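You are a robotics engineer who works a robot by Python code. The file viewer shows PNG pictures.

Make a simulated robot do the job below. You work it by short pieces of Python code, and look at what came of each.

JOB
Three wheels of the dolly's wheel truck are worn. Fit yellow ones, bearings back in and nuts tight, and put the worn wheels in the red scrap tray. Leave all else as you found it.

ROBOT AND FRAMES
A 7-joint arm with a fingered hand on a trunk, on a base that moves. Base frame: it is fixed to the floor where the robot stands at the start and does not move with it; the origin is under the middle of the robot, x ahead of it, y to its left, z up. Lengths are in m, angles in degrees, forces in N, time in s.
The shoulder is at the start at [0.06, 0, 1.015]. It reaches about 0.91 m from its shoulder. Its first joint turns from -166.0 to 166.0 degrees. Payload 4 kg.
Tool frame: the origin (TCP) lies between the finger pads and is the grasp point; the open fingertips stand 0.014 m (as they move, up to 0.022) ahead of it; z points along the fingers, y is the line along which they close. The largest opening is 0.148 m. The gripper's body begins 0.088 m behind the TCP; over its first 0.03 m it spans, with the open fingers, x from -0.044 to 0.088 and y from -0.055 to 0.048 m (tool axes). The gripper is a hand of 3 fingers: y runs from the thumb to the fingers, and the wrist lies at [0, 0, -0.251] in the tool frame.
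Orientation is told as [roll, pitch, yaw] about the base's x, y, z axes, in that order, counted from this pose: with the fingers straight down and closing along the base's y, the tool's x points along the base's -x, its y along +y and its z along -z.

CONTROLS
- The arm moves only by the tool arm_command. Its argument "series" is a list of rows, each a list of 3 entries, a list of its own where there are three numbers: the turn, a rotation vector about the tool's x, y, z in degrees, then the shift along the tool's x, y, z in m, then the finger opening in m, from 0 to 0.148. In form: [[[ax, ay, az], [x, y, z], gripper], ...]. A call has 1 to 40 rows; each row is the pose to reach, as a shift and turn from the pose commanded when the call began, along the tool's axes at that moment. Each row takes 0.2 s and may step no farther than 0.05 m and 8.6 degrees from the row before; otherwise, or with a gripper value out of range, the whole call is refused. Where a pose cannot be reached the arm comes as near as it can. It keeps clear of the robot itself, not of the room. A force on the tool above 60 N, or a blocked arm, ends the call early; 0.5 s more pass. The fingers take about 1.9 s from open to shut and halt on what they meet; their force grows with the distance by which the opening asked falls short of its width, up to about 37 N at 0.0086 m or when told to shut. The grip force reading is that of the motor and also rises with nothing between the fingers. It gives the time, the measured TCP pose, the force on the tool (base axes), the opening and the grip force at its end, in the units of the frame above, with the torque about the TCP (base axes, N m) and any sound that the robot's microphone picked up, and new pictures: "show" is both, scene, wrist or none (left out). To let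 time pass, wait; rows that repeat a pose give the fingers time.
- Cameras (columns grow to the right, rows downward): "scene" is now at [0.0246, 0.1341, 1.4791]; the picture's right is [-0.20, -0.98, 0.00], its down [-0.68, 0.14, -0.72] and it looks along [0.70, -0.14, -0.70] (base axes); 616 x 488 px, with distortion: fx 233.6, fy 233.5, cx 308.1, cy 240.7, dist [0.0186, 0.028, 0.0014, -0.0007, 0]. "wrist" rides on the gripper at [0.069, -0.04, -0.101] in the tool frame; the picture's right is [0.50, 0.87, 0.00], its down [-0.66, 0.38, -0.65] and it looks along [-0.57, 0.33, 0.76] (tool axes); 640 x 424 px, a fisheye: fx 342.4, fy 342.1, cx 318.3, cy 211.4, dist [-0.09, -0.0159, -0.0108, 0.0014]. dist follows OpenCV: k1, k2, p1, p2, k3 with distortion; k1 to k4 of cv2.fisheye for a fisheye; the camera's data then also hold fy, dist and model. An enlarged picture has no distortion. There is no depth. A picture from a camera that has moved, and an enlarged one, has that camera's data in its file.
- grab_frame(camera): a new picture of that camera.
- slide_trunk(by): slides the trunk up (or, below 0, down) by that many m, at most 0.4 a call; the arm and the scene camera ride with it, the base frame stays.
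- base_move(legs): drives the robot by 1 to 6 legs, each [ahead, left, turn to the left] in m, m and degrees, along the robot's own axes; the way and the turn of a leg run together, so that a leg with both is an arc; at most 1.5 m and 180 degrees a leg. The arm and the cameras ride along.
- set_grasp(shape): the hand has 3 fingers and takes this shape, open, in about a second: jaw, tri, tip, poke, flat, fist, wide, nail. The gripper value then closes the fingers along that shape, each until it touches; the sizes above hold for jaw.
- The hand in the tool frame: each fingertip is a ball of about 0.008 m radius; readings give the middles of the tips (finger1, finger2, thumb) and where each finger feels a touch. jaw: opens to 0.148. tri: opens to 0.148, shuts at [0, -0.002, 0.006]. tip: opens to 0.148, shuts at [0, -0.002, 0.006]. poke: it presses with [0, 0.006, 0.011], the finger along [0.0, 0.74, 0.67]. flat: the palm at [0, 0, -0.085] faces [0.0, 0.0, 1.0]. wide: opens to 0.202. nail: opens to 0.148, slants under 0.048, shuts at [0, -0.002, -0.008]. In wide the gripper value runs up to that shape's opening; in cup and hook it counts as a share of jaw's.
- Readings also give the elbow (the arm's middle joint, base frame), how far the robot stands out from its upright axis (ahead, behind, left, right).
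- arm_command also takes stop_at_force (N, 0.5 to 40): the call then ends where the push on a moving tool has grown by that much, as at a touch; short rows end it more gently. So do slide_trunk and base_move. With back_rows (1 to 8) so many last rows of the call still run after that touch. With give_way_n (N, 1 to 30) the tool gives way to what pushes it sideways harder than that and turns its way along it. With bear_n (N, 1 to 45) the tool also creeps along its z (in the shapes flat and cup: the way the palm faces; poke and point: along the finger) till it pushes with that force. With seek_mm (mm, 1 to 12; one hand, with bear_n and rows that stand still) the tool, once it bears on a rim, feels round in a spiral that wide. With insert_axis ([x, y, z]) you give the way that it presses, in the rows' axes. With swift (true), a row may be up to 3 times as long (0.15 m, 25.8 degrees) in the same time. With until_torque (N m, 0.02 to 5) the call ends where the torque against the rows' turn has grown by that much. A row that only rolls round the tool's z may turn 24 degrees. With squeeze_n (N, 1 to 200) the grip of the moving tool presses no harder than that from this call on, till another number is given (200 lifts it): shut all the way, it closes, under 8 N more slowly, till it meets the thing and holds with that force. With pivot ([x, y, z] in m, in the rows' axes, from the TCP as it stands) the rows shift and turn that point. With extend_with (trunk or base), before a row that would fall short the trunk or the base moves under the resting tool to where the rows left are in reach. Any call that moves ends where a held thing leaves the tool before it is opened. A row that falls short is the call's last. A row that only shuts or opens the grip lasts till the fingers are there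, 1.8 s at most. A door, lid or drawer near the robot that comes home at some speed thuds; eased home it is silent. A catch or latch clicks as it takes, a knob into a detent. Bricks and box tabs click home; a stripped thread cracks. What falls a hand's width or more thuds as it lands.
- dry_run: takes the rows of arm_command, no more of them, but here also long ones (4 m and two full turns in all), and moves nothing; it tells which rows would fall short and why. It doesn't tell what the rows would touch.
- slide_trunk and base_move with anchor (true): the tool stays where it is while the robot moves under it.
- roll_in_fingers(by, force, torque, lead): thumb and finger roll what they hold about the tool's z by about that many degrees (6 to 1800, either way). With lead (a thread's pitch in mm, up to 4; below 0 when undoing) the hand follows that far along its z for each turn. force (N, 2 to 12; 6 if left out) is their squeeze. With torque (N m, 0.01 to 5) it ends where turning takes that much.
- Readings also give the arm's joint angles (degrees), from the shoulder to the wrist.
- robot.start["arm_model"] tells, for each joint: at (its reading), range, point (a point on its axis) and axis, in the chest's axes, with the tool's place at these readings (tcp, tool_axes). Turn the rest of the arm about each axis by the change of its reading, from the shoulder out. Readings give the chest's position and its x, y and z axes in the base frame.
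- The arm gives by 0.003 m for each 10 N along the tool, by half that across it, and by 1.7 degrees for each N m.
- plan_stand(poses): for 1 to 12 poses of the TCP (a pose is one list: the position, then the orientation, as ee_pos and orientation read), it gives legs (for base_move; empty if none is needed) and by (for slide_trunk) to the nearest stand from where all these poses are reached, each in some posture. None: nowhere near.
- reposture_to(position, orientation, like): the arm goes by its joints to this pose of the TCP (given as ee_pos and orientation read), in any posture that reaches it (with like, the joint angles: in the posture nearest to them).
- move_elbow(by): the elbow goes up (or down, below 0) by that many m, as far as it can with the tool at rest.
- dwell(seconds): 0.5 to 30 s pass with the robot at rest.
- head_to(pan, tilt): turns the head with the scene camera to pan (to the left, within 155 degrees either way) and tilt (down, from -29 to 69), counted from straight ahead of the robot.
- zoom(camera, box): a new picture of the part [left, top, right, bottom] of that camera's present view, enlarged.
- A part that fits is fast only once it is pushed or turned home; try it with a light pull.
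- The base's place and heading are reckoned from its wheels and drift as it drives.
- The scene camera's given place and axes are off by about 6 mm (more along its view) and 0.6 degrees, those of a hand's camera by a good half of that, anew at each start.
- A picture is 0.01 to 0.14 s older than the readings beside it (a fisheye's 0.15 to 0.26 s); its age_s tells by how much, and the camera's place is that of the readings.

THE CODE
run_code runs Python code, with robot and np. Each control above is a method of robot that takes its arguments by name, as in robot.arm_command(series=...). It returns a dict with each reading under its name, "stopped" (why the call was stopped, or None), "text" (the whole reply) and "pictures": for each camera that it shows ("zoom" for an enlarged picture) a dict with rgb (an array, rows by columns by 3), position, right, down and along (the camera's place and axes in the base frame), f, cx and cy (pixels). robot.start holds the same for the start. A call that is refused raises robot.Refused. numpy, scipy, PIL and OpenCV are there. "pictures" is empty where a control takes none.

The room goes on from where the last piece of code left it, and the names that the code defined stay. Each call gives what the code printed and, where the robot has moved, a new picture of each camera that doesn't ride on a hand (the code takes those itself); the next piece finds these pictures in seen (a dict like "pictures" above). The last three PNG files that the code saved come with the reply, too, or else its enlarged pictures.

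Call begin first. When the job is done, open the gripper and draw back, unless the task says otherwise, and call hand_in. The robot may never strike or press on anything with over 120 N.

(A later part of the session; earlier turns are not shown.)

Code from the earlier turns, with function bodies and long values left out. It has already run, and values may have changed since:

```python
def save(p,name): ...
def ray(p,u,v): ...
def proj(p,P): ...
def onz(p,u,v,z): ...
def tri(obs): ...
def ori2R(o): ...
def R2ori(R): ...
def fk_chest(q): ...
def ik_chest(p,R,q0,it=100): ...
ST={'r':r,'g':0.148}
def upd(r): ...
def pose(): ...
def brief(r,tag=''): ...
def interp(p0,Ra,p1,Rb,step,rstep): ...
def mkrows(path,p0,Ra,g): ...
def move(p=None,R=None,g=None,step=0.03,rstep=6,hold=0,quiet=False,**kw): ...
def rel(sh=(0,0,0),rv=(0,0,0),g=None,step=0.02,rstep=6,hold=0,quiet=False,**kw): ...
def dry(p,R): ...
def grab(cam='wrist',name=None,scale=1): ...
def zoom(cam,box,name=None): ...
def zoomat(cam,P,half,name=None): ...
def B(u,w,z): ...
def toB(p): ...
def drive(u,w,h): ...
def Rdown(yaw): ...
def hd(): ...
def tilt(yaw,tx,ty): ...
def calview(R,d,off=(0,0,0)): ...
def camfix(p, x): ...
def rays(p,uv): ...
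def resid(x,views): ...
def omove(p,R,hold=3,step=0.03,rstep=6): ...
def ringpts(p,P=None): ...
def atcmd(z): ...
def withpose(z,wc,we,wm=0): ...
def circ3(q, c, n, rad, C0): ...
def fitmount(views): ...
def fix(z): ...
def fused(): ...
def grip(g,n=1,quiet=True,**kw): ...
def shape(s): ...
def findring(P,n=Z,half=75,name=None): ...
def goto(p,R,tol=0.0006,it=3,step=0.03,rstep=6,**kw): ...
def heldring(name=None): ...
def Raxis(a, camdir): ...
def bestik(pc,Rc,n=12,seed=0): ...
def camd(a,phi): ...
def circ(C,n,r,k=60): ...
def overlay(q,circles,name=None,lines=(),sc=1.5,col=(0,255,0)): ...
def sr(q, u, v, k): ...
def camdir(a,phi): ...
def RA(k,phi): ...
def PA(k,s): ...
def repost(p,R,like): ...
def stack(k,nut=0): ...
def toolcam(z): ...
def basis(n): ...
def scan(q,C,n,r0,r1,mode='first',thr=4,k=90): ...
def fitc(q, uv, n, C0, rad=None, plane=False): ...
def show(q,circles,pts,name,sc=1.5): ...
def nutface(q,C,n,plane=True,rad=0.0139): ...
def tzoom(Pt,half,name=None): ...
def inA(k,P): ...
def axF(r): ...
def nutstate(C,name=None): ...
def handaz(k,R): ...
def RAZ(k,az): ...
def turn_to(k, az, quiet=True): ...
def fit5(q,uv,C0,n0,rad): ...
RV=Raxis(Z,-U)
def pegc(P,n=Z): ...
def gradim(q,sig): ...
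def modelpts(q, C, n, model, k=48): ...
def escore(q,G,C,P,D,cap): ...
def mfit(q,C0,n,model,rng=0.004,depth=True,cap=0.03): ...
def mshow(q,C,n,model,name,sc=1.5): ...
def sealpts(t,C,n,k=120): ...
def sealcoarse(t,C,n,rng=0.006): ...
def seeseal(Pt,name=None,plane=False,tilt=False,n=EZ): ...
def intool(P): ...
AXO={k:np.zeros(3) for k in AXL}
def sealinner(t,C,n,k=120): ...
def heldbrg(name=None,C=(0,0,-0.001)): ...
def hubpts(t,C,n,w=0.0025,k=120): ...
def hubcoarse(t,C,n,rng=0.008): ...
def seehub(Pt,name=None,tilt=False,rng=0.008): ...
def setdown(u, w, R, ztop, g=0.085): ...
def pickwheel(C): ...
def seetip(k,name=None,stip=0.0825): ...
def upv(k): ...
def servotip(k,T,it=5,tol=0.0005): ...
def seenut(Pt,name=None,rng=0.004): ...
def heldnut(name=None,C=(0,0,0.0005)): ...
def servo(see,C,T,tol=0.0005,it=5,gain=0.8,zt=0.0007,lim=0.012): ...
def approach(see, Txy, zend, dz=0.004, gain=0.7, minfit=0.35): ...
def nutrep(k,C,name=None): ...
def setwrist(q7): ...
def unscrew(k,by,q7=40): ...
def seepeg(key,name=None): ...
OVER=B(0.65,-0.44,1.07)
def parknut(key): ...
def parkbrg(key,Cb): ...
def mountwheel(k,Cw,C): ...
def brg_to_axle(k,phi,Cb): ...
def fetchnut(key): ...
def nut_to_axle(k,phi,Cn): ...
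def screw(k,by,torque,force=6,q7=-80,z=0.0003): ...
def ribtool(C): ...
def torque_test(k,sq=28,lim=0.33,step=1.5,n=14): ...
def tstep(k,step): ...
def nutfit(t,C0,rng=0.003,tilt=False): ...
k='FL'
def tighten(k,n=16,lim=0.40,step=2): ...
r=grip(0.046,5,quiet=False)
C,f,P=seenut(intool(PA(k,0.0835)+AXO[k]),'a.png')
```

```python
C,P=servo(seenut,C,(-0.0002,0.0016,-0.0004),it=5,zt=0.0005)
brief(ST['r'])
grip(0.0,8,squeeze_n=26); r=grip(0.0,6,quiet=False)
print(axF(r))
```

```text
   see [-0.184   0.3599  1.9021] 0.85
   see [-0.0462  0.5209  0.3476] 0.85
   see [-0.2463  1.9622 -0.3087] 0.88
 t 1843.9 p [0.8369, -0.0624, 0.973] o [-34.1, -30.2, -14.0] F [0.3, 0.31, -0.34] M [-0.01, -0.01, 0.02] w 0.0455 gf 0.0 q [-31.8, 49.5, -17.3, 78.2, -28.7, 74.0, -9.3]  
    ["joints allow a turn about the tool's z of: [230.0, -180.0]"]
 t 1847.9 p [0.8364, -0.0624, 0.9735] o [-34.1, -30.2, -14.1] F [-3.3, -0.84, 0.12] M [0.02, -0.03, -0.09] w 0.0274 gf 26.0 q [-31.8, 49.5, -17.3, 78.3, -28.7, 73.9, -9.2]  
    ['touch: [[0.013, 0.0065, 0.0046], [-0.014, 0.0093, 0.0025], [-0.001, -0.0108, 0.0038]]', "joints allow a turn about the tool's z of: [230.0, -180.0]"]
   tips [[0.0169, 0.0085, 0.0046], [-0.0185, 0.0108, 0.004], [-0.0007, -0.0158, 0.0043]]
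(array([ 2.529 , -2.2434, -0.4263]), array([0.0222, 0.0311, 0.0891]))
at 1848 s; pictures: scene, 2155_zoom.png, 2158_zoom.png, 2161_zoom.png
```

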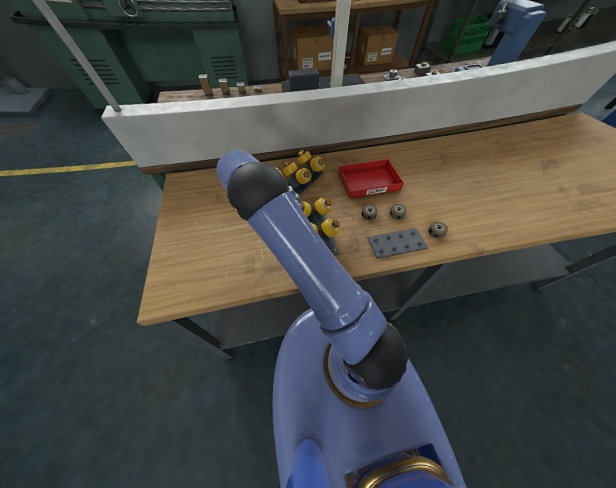

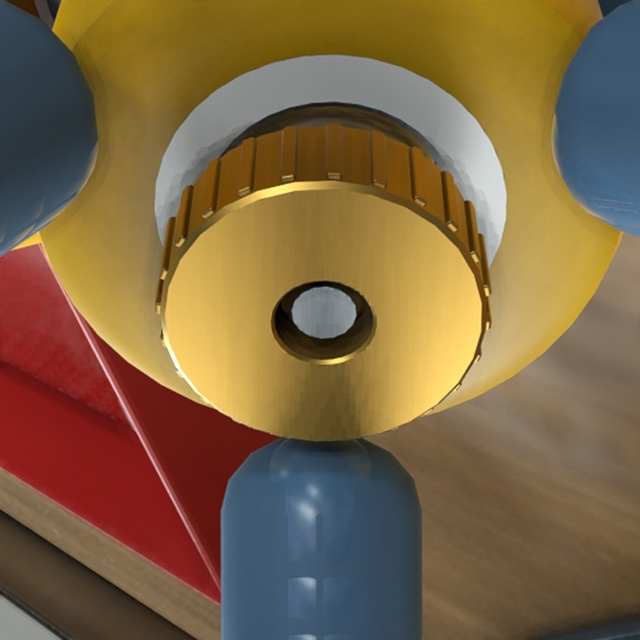

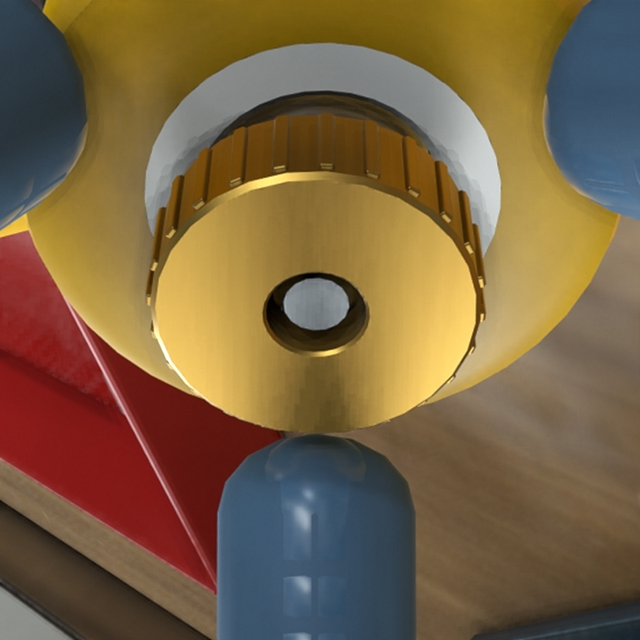

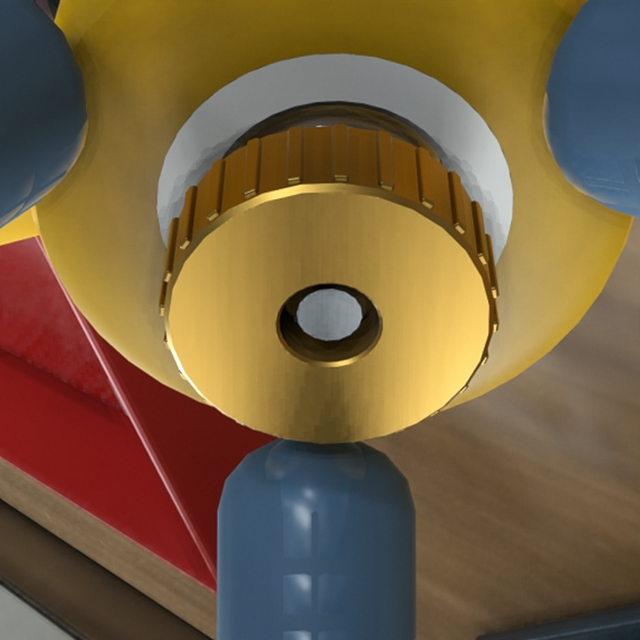

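```python
r=rel((0,0,0.001),hold=2,quiet=True); print(axF(r),r['fingertips'])
def tighten(k,n=16,lim=0.40,step=2):
    Ms=[]
    for i in range(n):
        M=tstep(k,step); Ms.append(M)
        if abs(M)>lim or ST['r']['width']<0.024: break
        if len(Ms)>3 and abs(M)<max(np.abs(Ms))-0.08: print('torque falls'); break
    if ST['r']['width']<0.024: grip(0.046,5,quiet=False)
    return Ms
Ms=tighten(k,9,step=2.5)
print(ST['r']['fingertips'])
```

```text
(array([ 2.7713, -1.7478, -1.5555]), array([0.0194, 0.0336, 0.0755])) [[0.0169, 0.0085, 0.0046], [-0.0185, 0.0108, 0.004], [-0.0007, -0.0158, 0.0043]]
Mz 0.04 F [ 3.2 -3.1 -1. ] nut [-0.4  2.6 -1.9] hand -130.6 rib 6.1 w 0.0274 tipz [0.0046, 0.003, 0.0043] []
Mz -0.066 F [ 1.5 -3.3 -0.6] nut [-0.2  2.6 -2.1] hand -128.5 rib 5.8 w 0.0275 tipz [0.0046, 0.0024, 0.0043] []
Mz -0.156 F [ 1.8 -3.3 -0.3] nut [-0.4  2.7 -1.9] hand -126.1 rib 6.2 w 0.0273 tipz [0.0051, 0.0026, 0.0043] []
Mz -0.277 F [ 2.9 -4.  -0.4] nut [-0.5  2.7 -2.2] hand -123.7 rib 6.1 w 0.0274 tipz [0.0048, 0.0026, 0.0043] []
Mz -0.291 F [ 2.7 -2.8 -1.7] nut [-0.6  3.1 -2.5] hand -121.4 rib 8.2 w 0.0275 tipz [0.0048, 0.0037, 0.0043] []
Mz -0.314 F [ 3.4 -4.2 -1.7] nut [-0.5  3.  -2.7] hand -119.1 rib 10.6 w 0.0282 tipz [0.0051, 0.0029, 0.0043] []
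Mz -0.301 F [ 3.8 -3.8 -2.5] nut [-0.6  3.  -2.4] hand -116.3 rib 13.4 w 0.0281 tipz [0.0051, 0.0035, 0.0043] []
Mz -0.314 F [ 3.8 -4.  -2.3] nut [-0.5  3.  -2.4] hand -114.0 rib 15.0 w 0.0282 tipz [0.0051, 0.003, 0.0043] []
Mz -0.334 F [ 3.3 -4.8 -2.3] nut [-0.6  3.  -2.4] hand -111.7 rib 14.7 w 0.0282 tipz [0.0051, 0.003, 0.0043] []
[[0.0171, 0.0088, 0.0051], [-0.0182, 0.0114, 0.003], [-0.0007, -0.0158, 0.0043]]
at 1867 s; pictures: scene, 2200_zoom.png, 2205_zoom.png, 2210_zoom.png
```

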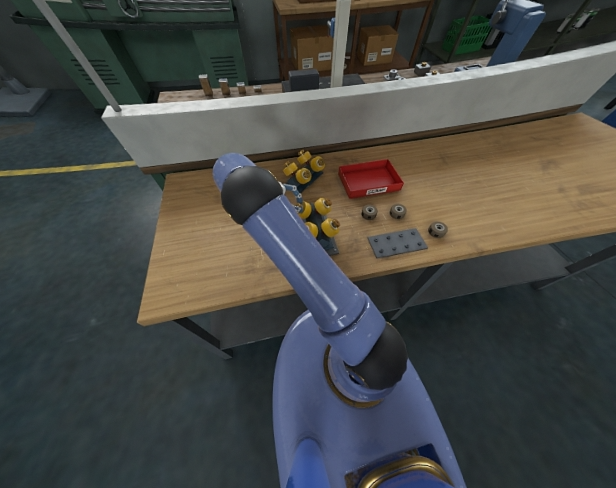

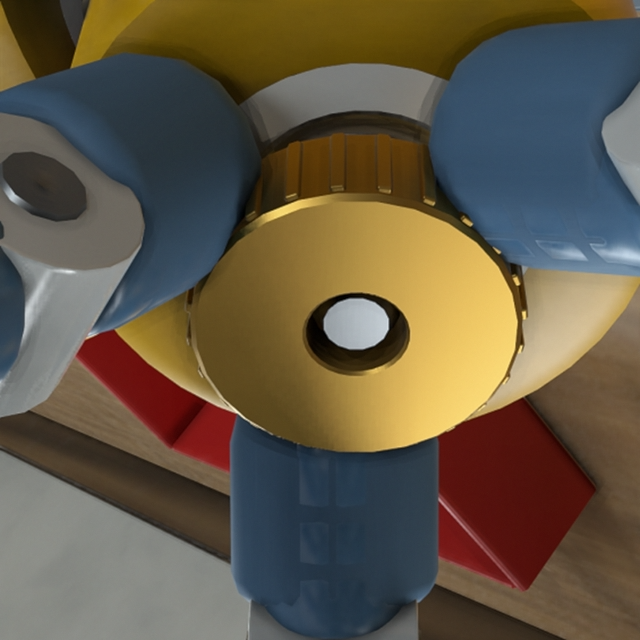

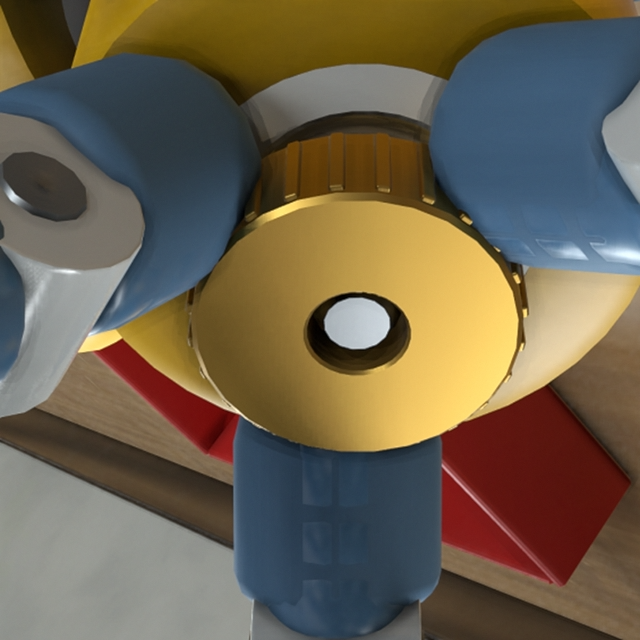

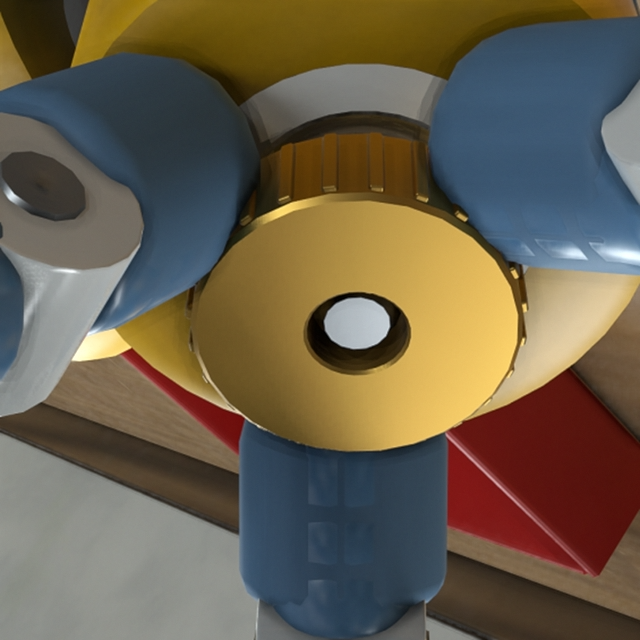

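```python
Ms=tighten(k,3,lim=0.39,step=1.5)
print(ST['r']['fingertips'])
```

```text
Mz -0.317 F [ 2.7 -3.2 -1.5] nut [-0.4  3.3 -2.6] hand -109.9 rib 14.4 w 0.0284 tipz [0.0051, 0.0031, 0.0043] []
Mz -0.274 F [ 4.1 -4.1 -2.4] nut [-1.8  3.  -2.4] hand -108.4 rib 14.8 w 0.0284 tipz [0.0051, 0.003, 0.0043] []
Mz -0.328 F [ 4.3 -3.6 -3.3] nut [-1.6  2.9 -2.4] hand -106.9 rib 0.1 w 0.0281 tipz [0.0051, 0.003, 0.0043] []
[[0.0166, 0.0094, 0.0051], [-0.0189, 0.0125, 0.003], [-0.0007, -0.0158, 0.0043]]
at 1874 s; pictures: scene, 2216_zoom.png, 2221_zoom.png, 2226_zoom.png
```

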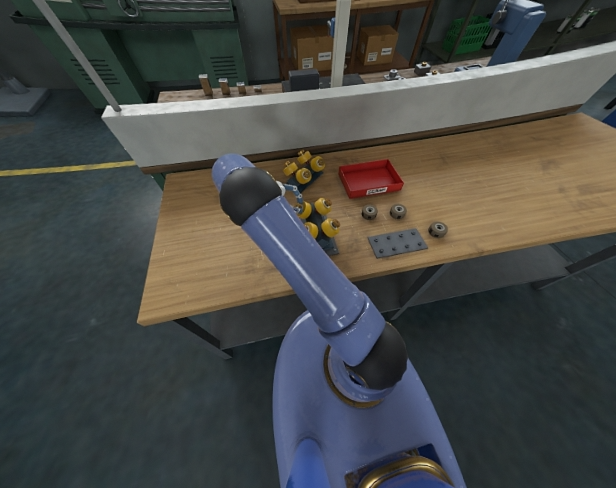

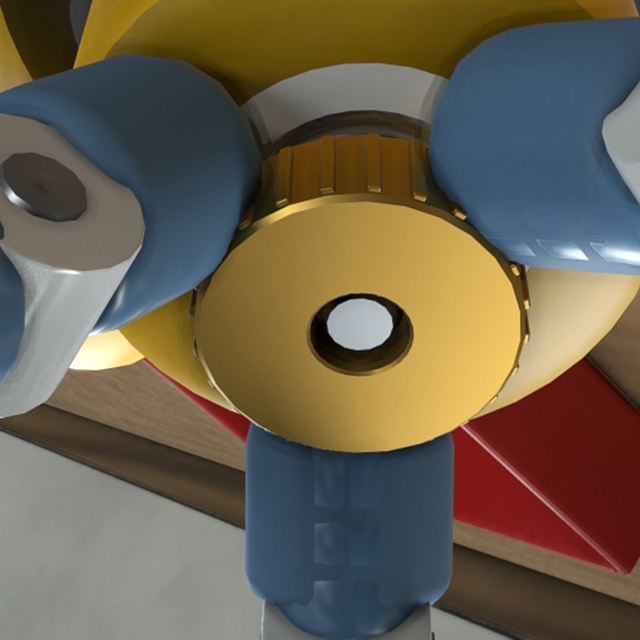

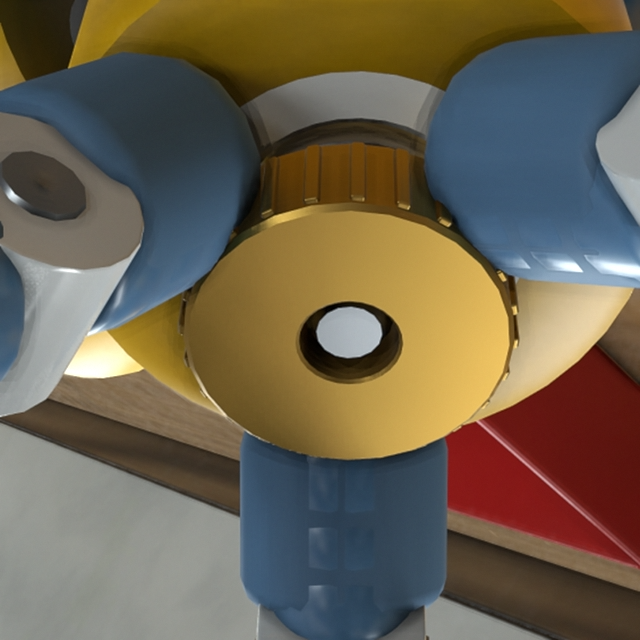

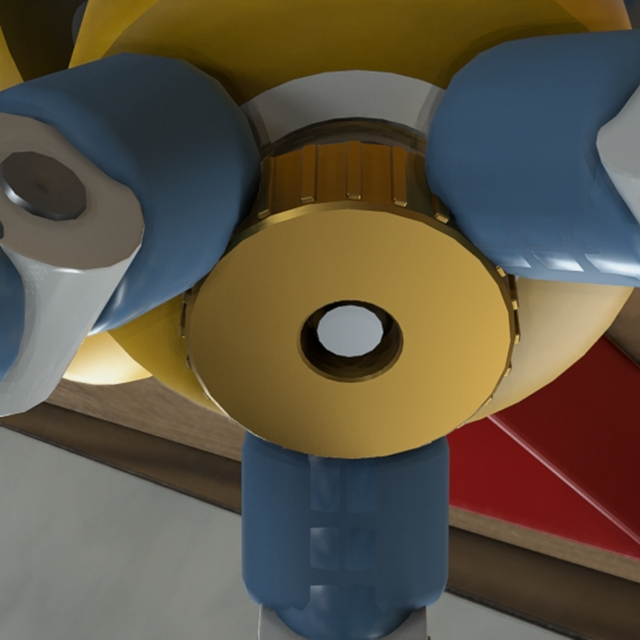

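```python
rel((0,0,0),(0,0,-4),quiet=True); grip(0.046,5); rel((0,0,-0.002),hold=2,quiet=True)
rel((0,0,0),(0,0,-20),hold=2,quiet=True)
C,f,P=seenut(intool(PA(k,0.0835)+AXO[k])); 
C,P=servo(seenut,C,(-0.0002,0.0016,-0.0004),it=5,zt=0.0005)
nutrep(k,C)
grip(0.0,8,squeeze_n=31); r=grip(0.0,6,quiet=False)
r=rel((0,0,0.001),hold=2,quiet=True); print(axF(r),r['fingertips'])
Ms=tighten(k,8,lim=0.385,step=2.0)
print(ST['r']['fingertips'])
```

```text
see [-0.0585  2.4979 -0.1473] 0.82
   see [-1.0693  1.167  -0.708 ] 0.82
   see [-0.1888  2.0783 -0.9396] 0.8
   see [-0.0189  0.3506 -0.3916] 0.83
   see [-0.5372  1.76    0.6774] 0.84
   see [ 0.5485  1.4758 -0.2314] 0.84
nut tool [ 0.4655  1.4835 -0.0959] 0.82 axle [ 0.7065  0.5351 83.625 ] hand az -130.2 rib 14.8 tip depth 1.44 1.0
 t 1887.2 p [0.8382, -0.0613, 0.9739] o [-32.3, -31.9, -17.1] F [1.92, -2.46, 0.07] M [-0.04, 0.02, 0.03] w 0.0246 gf 31.2 q [-32.0, 49.6, -17.7, 78.0, -28.4, 73.9, -6.5]  
    ['touch: [[0.014, 0.0074, 0.005], [-0.0111, 0.0076, 0.0063], [0.001, -0.0132, 0.0044]]', "joints allow a turn about the tool's z of: [230.0, -180.0]"]
   tips [[0.0169, 0.0109, 0.0049], [-0.0161, 0.01, 0.0049], [0.0002, -0.0171, 0.0049]]
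(array([-1.3433, -0.5493,  0.1659]), array([-0.0324,  0.0067, -0.0361])) [[0.0177, 0.0112, 0.0051], [-0.0161, 0.01, 0.0049], [0.0002, -0.0171, 0.0049]]
Mz -0.105 F [-4.8 -0.2 -1.9] nut [ 0.9  1.6 -1.3] hand -128.6 rib 14.8 w 0.0246 tipz [0.005, 0.0049, 0.0049] []
Mz -0.134 F [-2.7 -0.6 -0.2] nut [ 1.2  1.5 -1.2] hand -126.7 rib 14.7 w 0.0245 tipz [0.005, 0.0054, 0.0049] []
Mz -0.182 F [-3.1  2.  -1.9] nut [ 0.8  1.7 -1.3] hand -124.7 rib 14.5 w 0.0245 tipz [0.005, 0.0052, 0.0049] []
Mz 0.073 F [  9.  -10.2  -1.9] nut [-11.1   7.1  10.3] hand -122.2 rib 0.2 w 0.0204 tipz [0.0023, -0.0037, 0.0019] []
 t 1898.8 p [0.8249, -0.0641, 0.9727] o [-28.1, -36.0, -25.7] F [-1.36, 0.31, 2.05] M [-0.05, -0.07, 0.1] w 0.0472 gf 0.1 q [-34.0, 48.7, -19.4, 80.7, -27.2, 73.2, 2.2]  
    ['touch: [-, [-0.0259, 0.0174, 0.0129], -]', "joints allow a turn about the tool's z of: [230.0, -190.0]"]
   tips [[0.0272, 0.015, 0.0059], [-0.0274, 0.0211, 0.0064], [0.0003, -0.0309, 0.006]]
[[0.0272, 0.015, 0.0059], [-0.0274, 0.0211, 0.0064], [0.0003, -0.0309, 0.006]]
at 1899 s; pictures: scene, 2266_zoom.png, 2271_zoom.png, 2276_zoom.png
```

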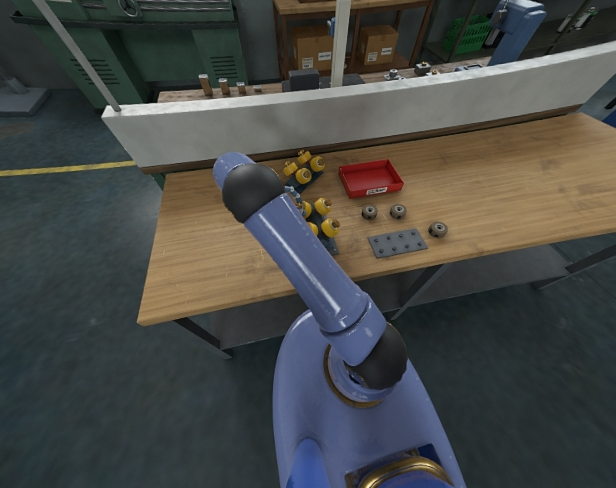

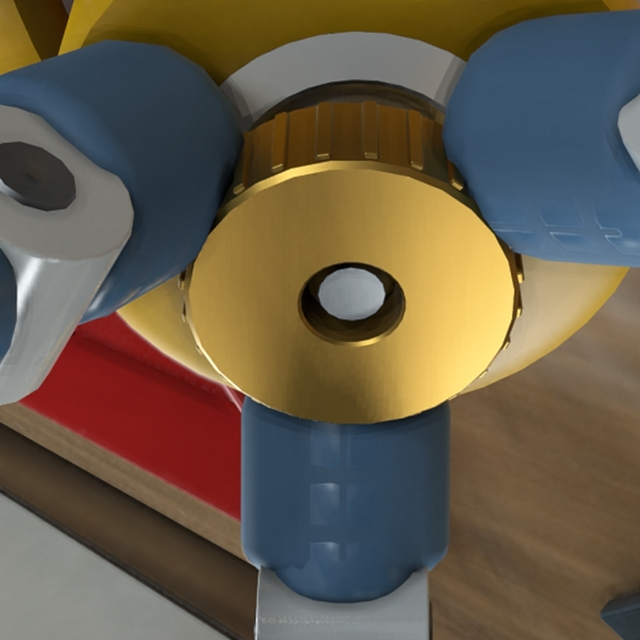

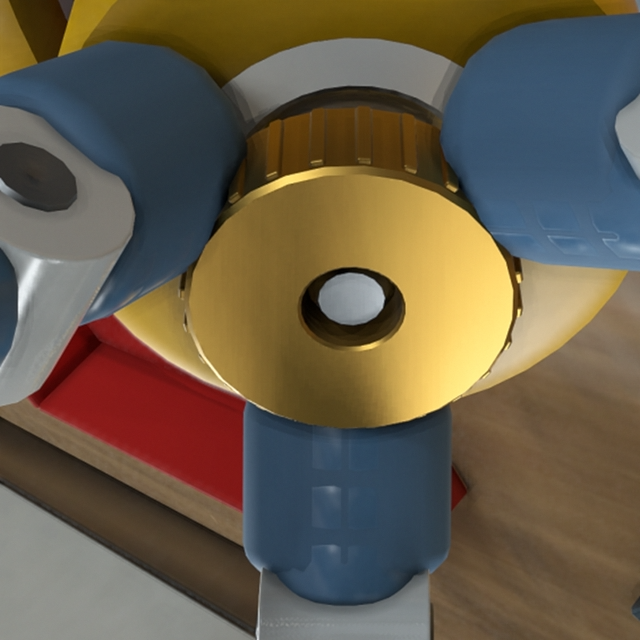

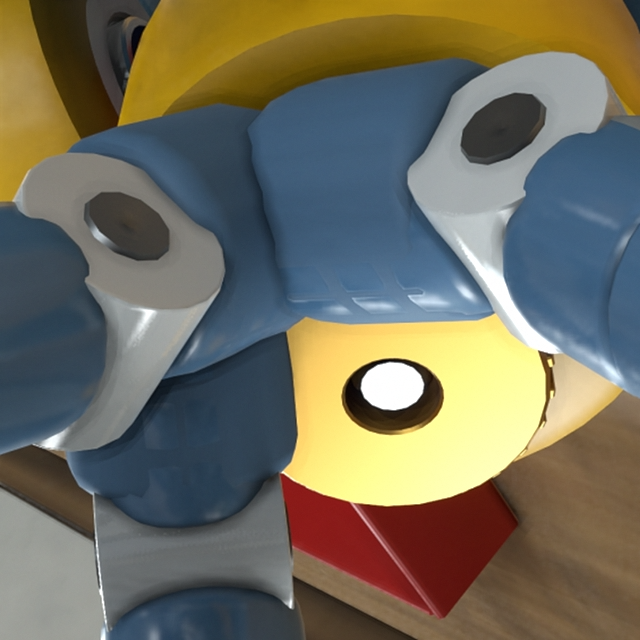

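```python
r=rel((0,0,-0.008),hold=2)
C,f,P=seenut(intool(PA(k,0.0835)+AXO[k]),'a.png',rng=0.006); print(C*1000,f,inA(k,P))
C,P=servo(seenut,C,(-0.0002,0.0016,0.004),it=2,zt=0.001,lim=0.016)
nutrep(k,C,'b.png')
```

```text
t 1899.6 p [0.8351, -0.0572, 0.9793] o [-28.3, -35.9, -25.2] F [-0.19, 0.06, 0.26] M [0.0, 0.0, 0.01] w 0.0458 gf 0.1 q [-33.3, 49.7, -19.2, 77.3, -27.1, 74.9, 0.4]  
    ["joints allow a turn about the tool's z of: [220.0, -190.0]"]
[0.7499 3.1594 6.6347] 0.7891156462585034 [ 0.5768  0.2399 83.5377]
   see [0.7729 3.1734 6.5799] 0.78
   see [-0.1774  1.6264  3.3676] 0.83
nut tool [-0.124   1.6238  3.2832] 0.81 axle [ 0.551   0.4547 83.4917] hand az -122.4 rib 14.5 tip depth 1.44 1.0
at 1900 s; pictures: scene, a.png, b.png
```

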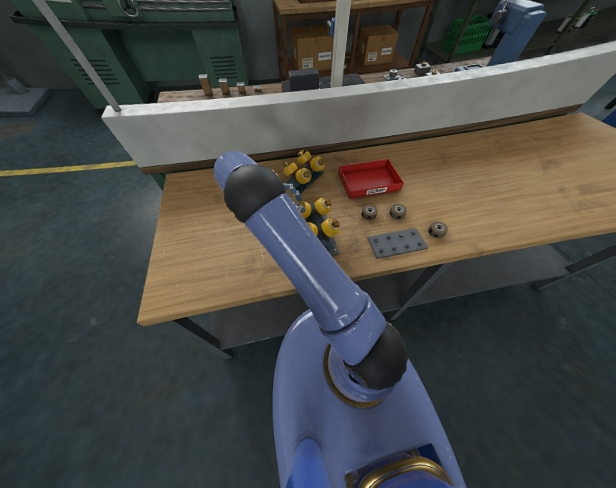

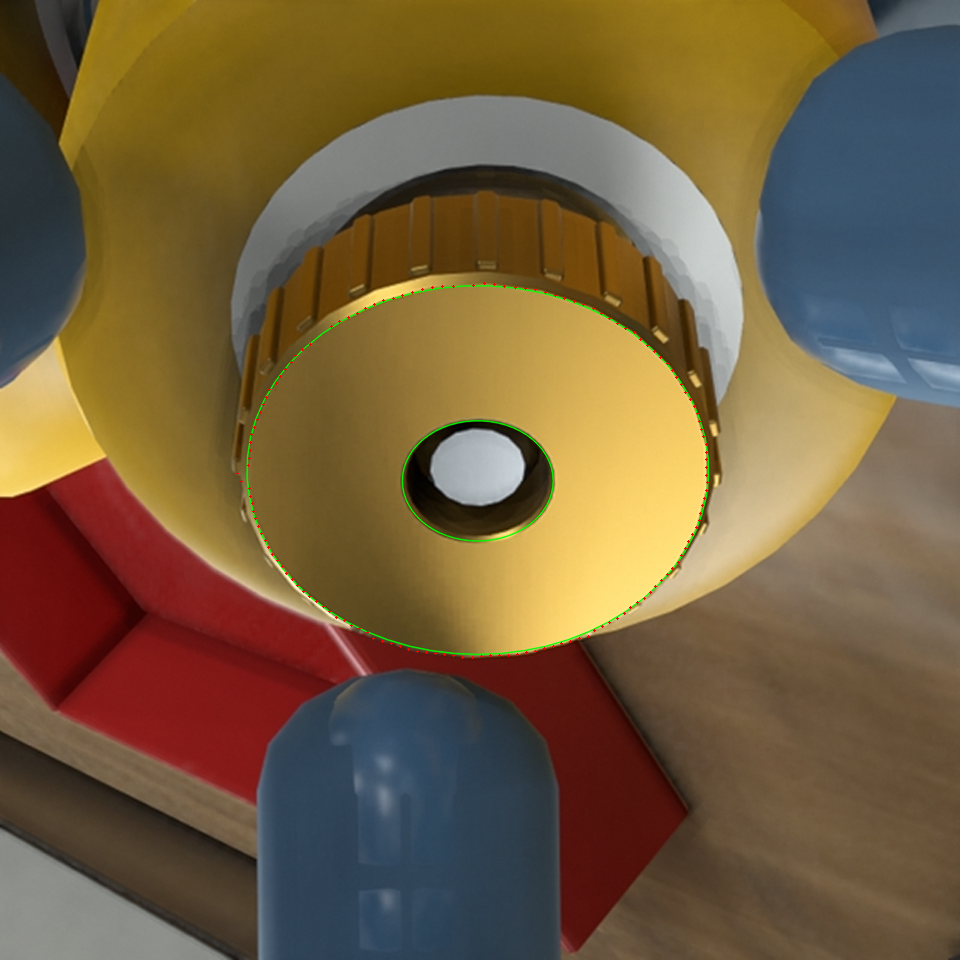

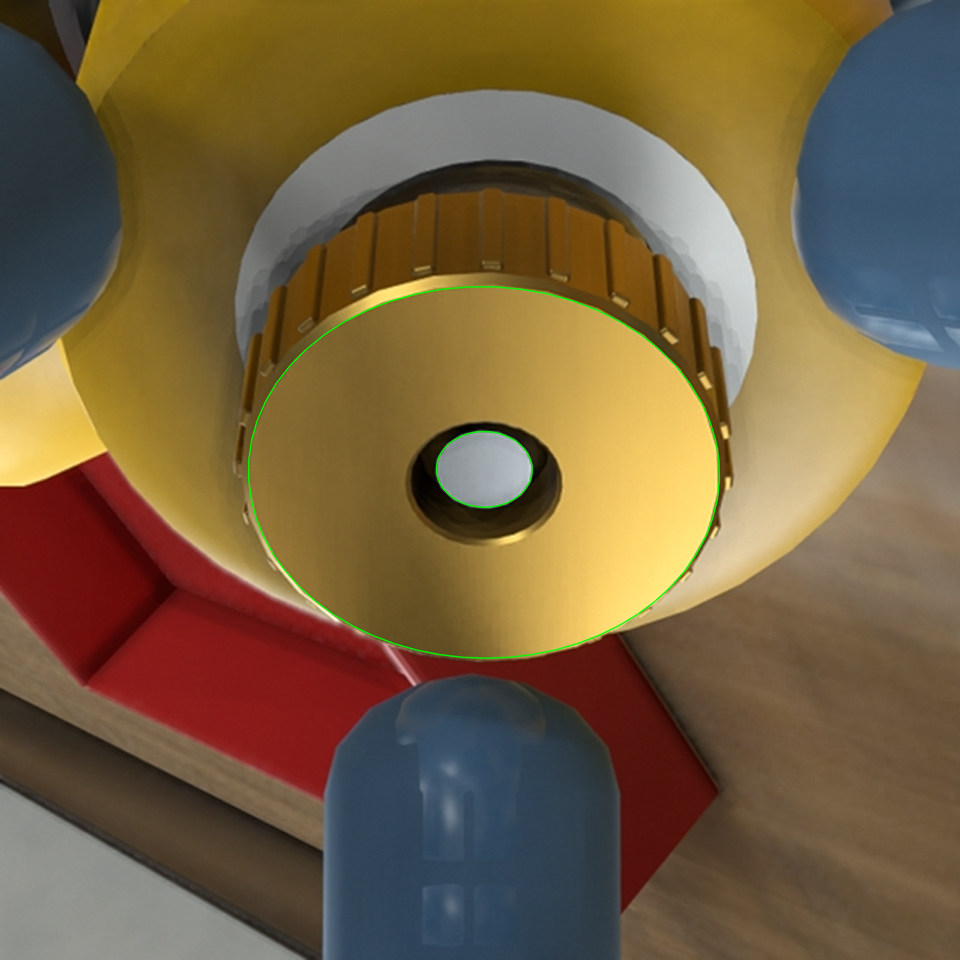

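```python
rel((0,0,0),(0,0,-12),hold=2,quiet=True)
C,f,P=seenut(intool(PA(k,0.0835)+AXO[k]))
C,P=servo(seenut,C,(-0.0004,0.0019,-0.0005),it=6,zt=0.0005,tol=0.0004)
grip(0.0,8,squeeze_n=27); r=grip(0.0,6,quiet=False)
r=rel((0,0,0.0012),hold=2,quiet=True); print(axF(r),r['fingertips'])
if r['width']>0.0255:
    Ms=tighten(k,7,lim=0.37,step=2.0)
print(ST['r']['fingertips'])
```

```text
see [-0.0455  0.0715  3.8703] 0.83
   see [-0.1954  2.1106 -0.4183] 0.78
 t 1906.3 p [0.8383, -0.0618, 0.9726] o [-34.3, -29.6, -13.2] F [0.35, -2.56, 0.09] M [-0.03, 0.07, 0.04] w 0.0248 gf 26.5 q [-31.4, 49.3, -16.7, 78.3, -29.1, 74.0, -10.1]  
    ['touch: [[0.013, 0.0083, 0.0052], [-0.0138, 0.008, 0.0052], [-0.0003, -0.0122, 0.0053]]', "joints allow a turn about the tool's z of: [240.0, -180.0]"]
   tips [[0.0169, 0.0094, 0.0048], [-0.0185, 0.0097, 0.0047], [-0.0002, -0.0162, 0.0051]]
(array([-0.0139, -1.3408,  0.2698]), array([-0.0127, -0.0113, -0.0949])) [[0.0169, 0.0094, 0.0048], [-0.0185, 0.0097, 0.0047], [-0.0002, -0.0162, 0.0051]]
[[0.0169, 0.0094, 0.0048], [-0.0185, 0.0097, 0.0047], [-0.0002, -0.0162, 0.0051]]
at 1907 s; pictures: scene, 2294_zoom.png, 2296_zoom.png, 2299_zoom.png
```

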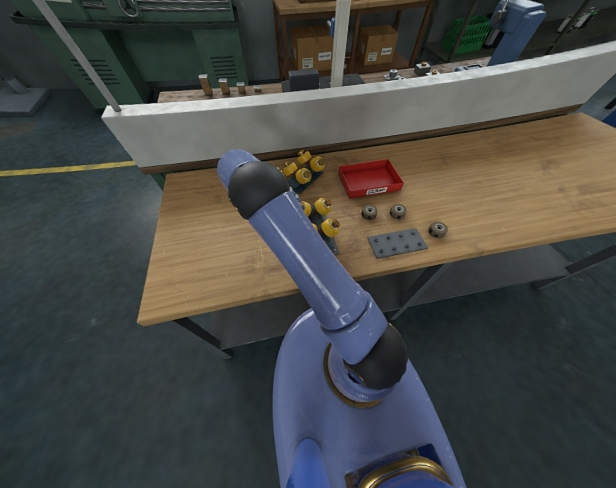

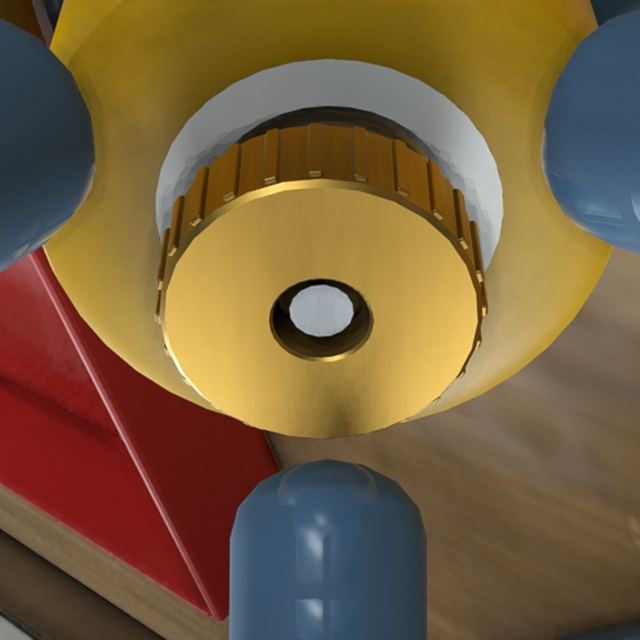

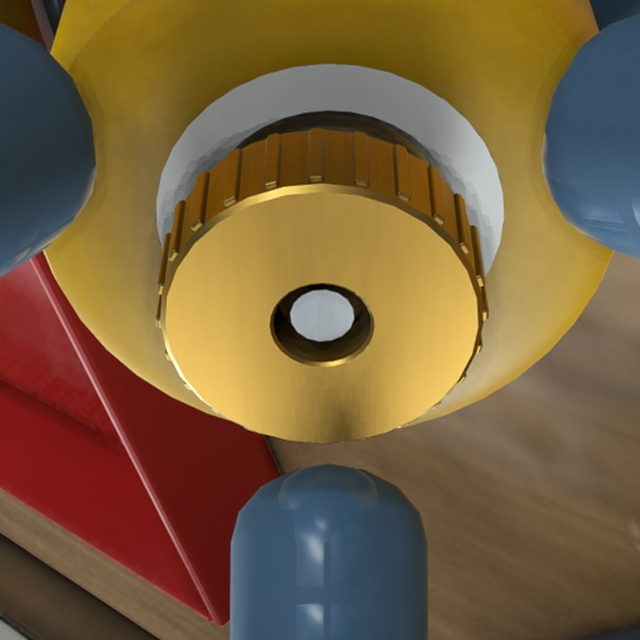

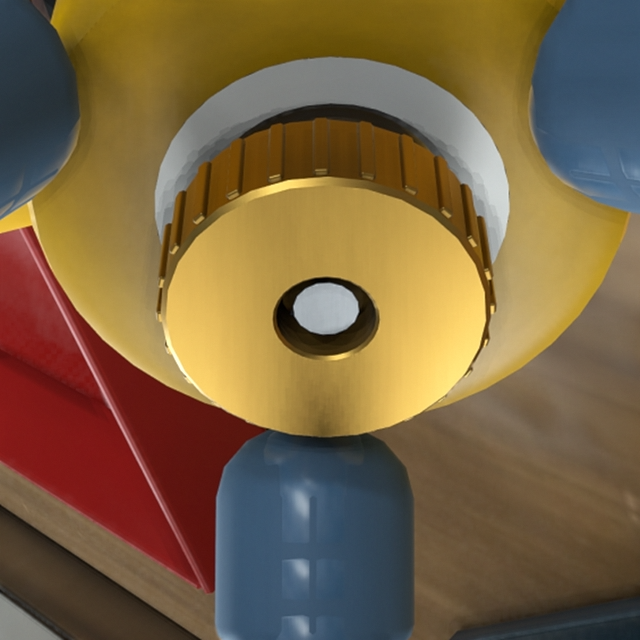

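```python
def tighten(k,n=16,lim=0.40,step=2):
    Ms=[]
    for i in range(n):
        M=tstep(k,step); Ms.append(M)
        if abs(M)>lim or ST['r']['width']<0.0225: break
        if len(Ms)>3 and abs(M)<max(np.abs(Ms))-0.08: print('torque falls'); break
    if ST['r']['width']<0.0225: grip(0.046,5,quiet=False)
    return Ms
Ms=tighten(k,7,lim=0.36,step=2.0)
print(ST['r']['fingertips'])
```

```text
Mz -0.15 F [-0.8 -1.4 -0.1] nut [-0.2  2.6 -1.2] hand -132.6 rib 14.9 w 0.0249 tipz [0.0048, 0.0057, 0.0051] []
Mz -0.235 F [-1.4 -2.7 -1.8] nut [-0.5  2.6 -1.2] hand -130.7 rib 0.1 w 0.0249 tipz [0.0048, 0.0057, 0.0049] []
Mz -0.241 F [-0.3 -2.3 -1.8] nut [-1.4  2.6 -1.1] hand -128.7 rib 14.9 w 0.025 tipz [0.0051, 0.0057, 0.0037] []
Mz -0.011 F [-2.2 -2.1 -1. ] nut [-8.4  3.8  9.4] hand -126.0 rib 7.6 w 0.0208 tipz [-0.0097, 0.0017, 0.0042] []
 t 1919.8 p [0.8355, -0.0676, 0.9798] o [-31.0, -34.5, -21.2] F [8.28, -3.83, 13.75] M [0.01, 0.03, 0.0] w 0.0454 gf 0.1 q [-32.7, 48.7, -18.9, 79.2, -28.4, 74.1, -2.5]  
    ["joints allow a turn about the tool's z of: [230.0, -180.0]"]
   tips [[0.0274, 0.0145, 0.0063], [-0.0257, 0.0148, 0.0061], [0.0, -0.0308, 0.0058]]
[[0.0274, 0.0145, 0.0063], [-0.0257, 0.0148, 0.0061], [0.0, -0.0308, 0.0058]]
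at 1920 s; pictures: scene, 2313_zoom.png, 2318_zoom.png, 2323_zoom.png
```

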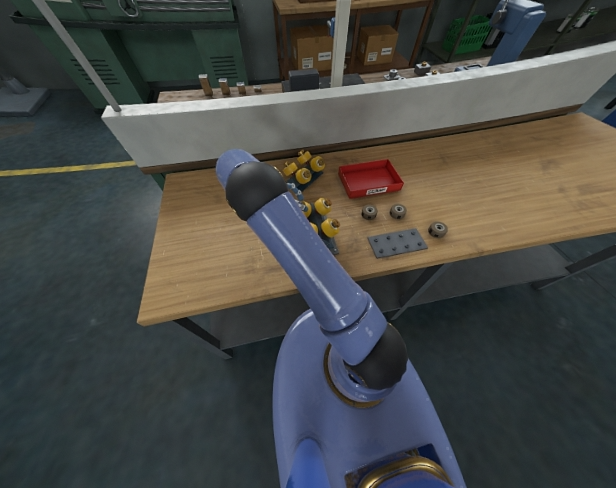

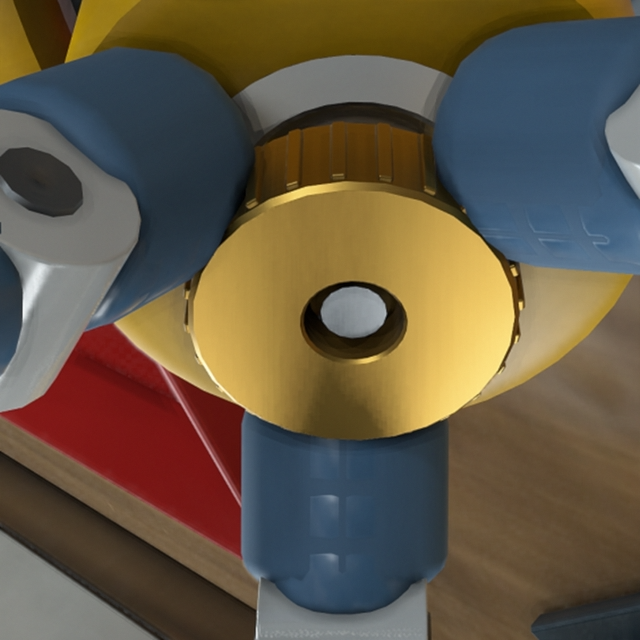

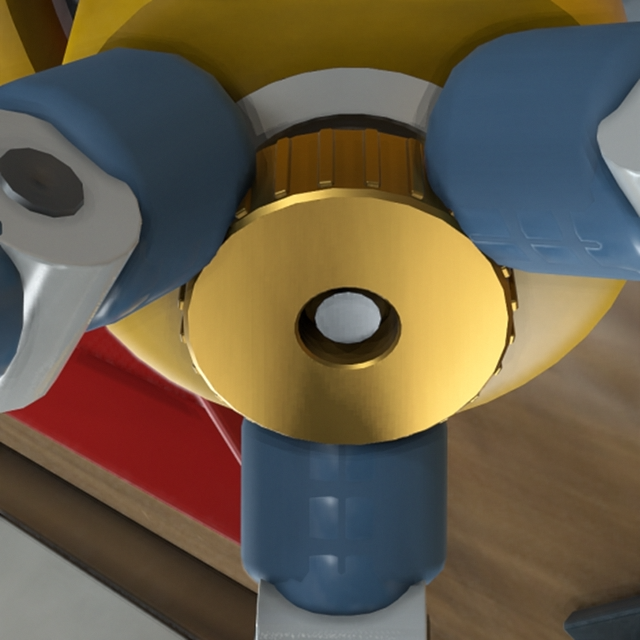

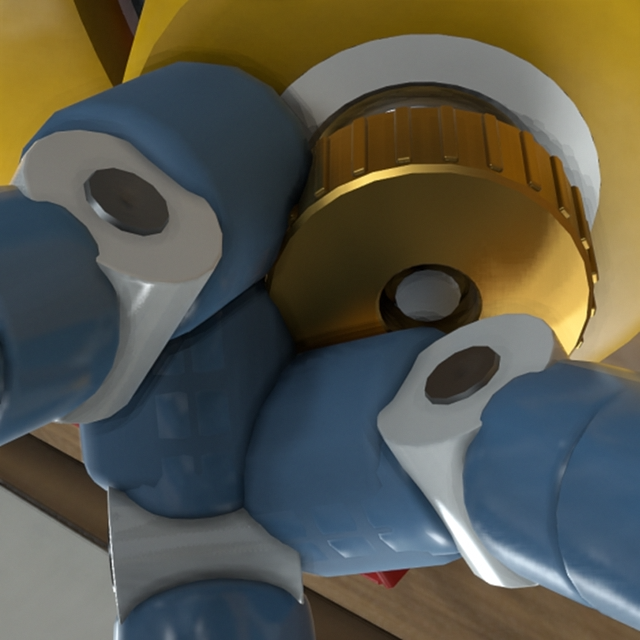

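```python
r=rel((0,0,-0.010),hold=2)
C,f,P=seenut(intool(PA(k,0.0835)+AXO[k]),'a.png',rng=0.006); print(C*1000,f,inA(k,P))
nutrep(k,C,'b.png')
```

```text
t 1920.5 p [0.834, -0.0572, 0.9798] o [-30.3, -34.3, -21.0] F [-0.22, 0.35, 0.07] M [0.01, 0.0, 0.0] w 0.0454 gf 0.1 q [-33.0, 49.4, -18.3, 77.3, -27.9, 75.0, -2.8]  
    ["joints allow a turn about the tool's z of: [230.0, -180.0]"]
[0.4716 2.7046 8.1917] 0.8590604026845637 [ 0.3442 -0.0947 83.2368]
nut tool [0.4331 2.6959 8.2627] 0.9 axle [ 0.3595 -0.0592 83.1654] hand az -126.2 rib 14.7 tip depth 1.44 1.0
at 1921 s; pictures: scene, a.png, b.png
```

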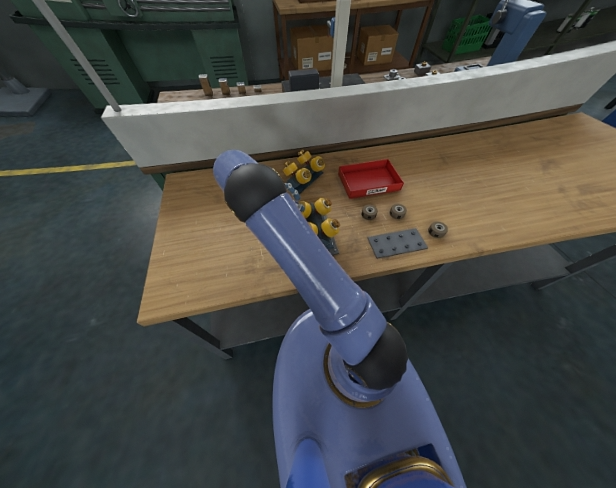

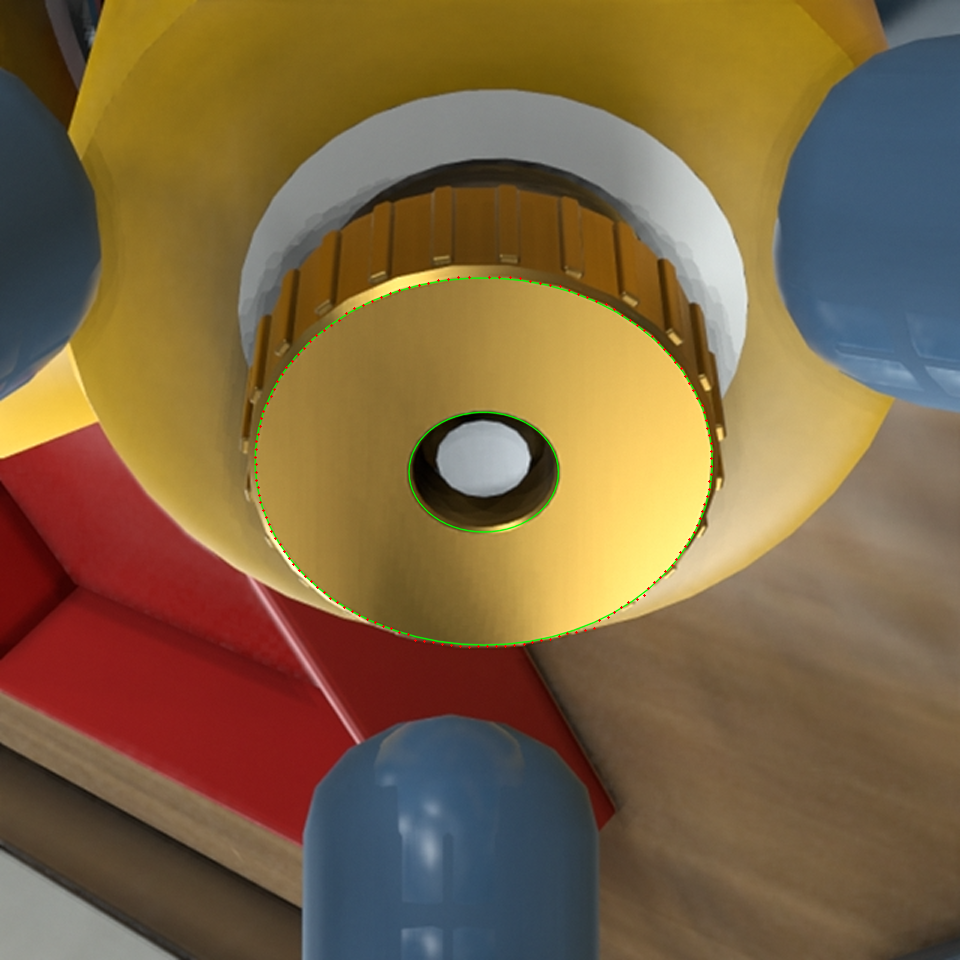

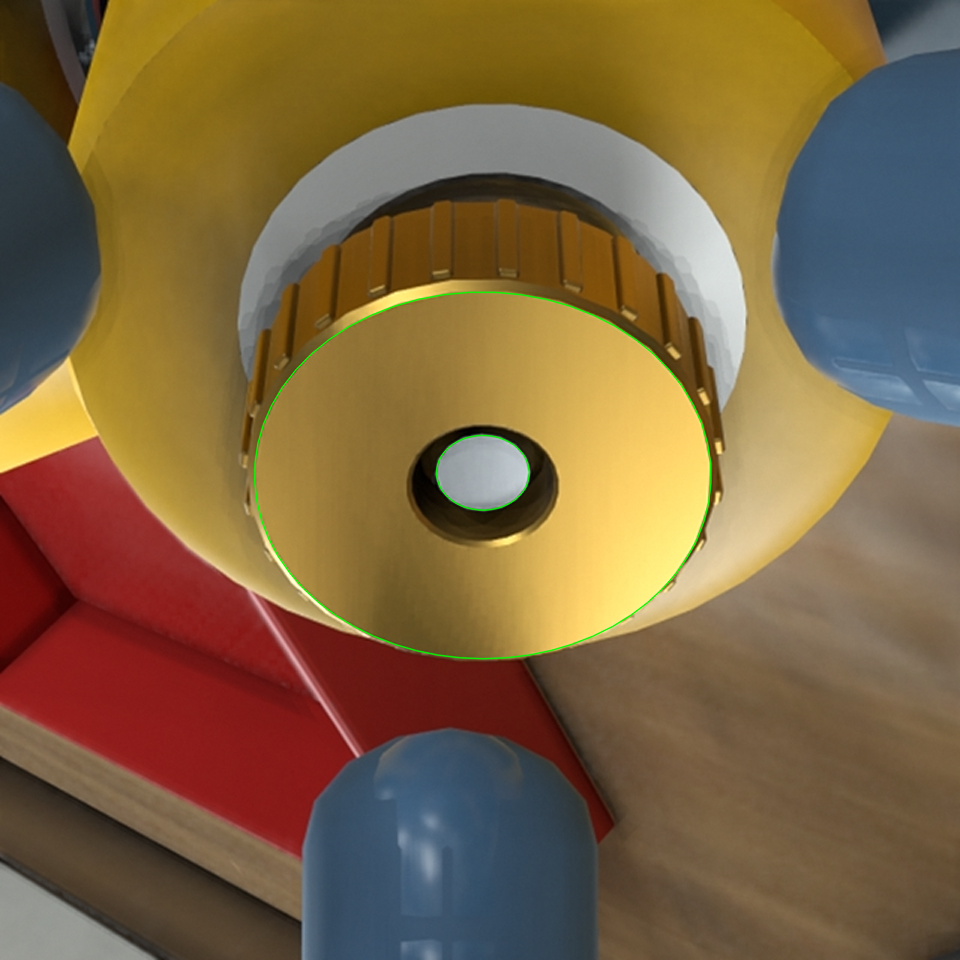

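```python
rel((0,0,-0.055),quiet=True)
r=move(PA('FL',0.16),RA('FL',0))
print(dry(OVER,RV))
```

```text
 t 1922.8 p [0.8147, -0.0094, 1.0268] o [-41.0, -20.4, 1.1] F [-0.4, -0.6, 0.1] M [0.01, 0.01, 0.01] w 0.0454 gf 0.1 q [-33.3, 49.2, -12.4, 67.6, -30.1, 86.8, -26.3]  
    ["joints allow a turn about the tool's z of: [250.0, -160.0]"]
every row is in reach
fingertips at the last pose, as now bent (base frame): [[0.745, -0.14, 1.064], [0.798, -0.147, 1.064], [0.766, -0.189, 1.063]]
at 1923 s; pictures: scene
```

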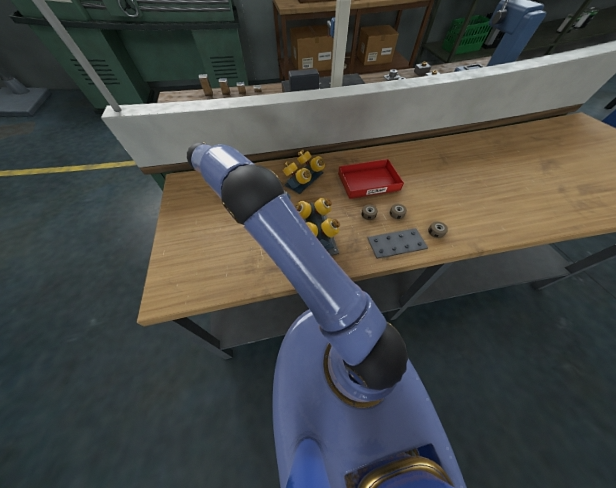

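```python
k='NR'
r=move(OVER,RV); assert not r['stopped']
print(dry(PA(k,0.15),RA(k,60)))
r=move(PA(k,0.15),RA(k,60)); assert not r['stopped']
r=move(PA(k,0.11)+AXO[k],RA(k,60),hold=2); assert not r['stopped']
C,f,P=seenut(intool(PA(k,0.0835)+AXO[k]),'a.png',rng=0.006); print(C*1000,f,inA(k,P))
```

```text
t 1924.8 p [0.7679, -0.1574, 1.07] o [0.5, -0.1, -7.4] F [-0.8, 0.6, -0.5] M [0.0, -0.02, -0.03] w 0.0454 gf 0.1 q [-2.7, 11.9, -8.2, 106.3, 2.5, 61.5, -63.3]  
    ["joints allow a turn about the tool's z of: [290.0, -110.0]"]
every row is in reach
fingertips at the last pose, as now bent (base frame): [[0.818, -0.225, 1.034], [0.832, -0.26, 0.997], [0.783, -0.261, 1.015]]
 t 1927.7 p [0.8116, -0.2534, 1.02] o [-0.2, 44.8, -67.0] F [0.6, -0.5, 0.2] M [0.0, 0.03, 0.03] w 0.0454 gf 0.1 q [27.6, 37.0, -14.6, 92.2, 41.7, 87.1, -54.9]  
    ["joints allow a turn about the tool's z of: [240.0, -200.0]"]
 t 1928.6 p [0.8014, -0.2242, 0.9898] o [-0.2, 44.8, -66.5] F [-0.54, 0.39, -0.26] M [0.0, -0.01, -0.02] w 0.0454 gf 0.0 q [25.4, 37.7, -13.0, 97.1, 43.3, 81.3, -56.4]  
    ["joints allow a turn about the tool's z of: [240.0, -200.0]"]
[ 1.3045 -0.4239 24.4393] 0.8551724137931035 [ 0.9285  0.0948 83.9727]
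at 1929 s; pictures: scene, a.png
```

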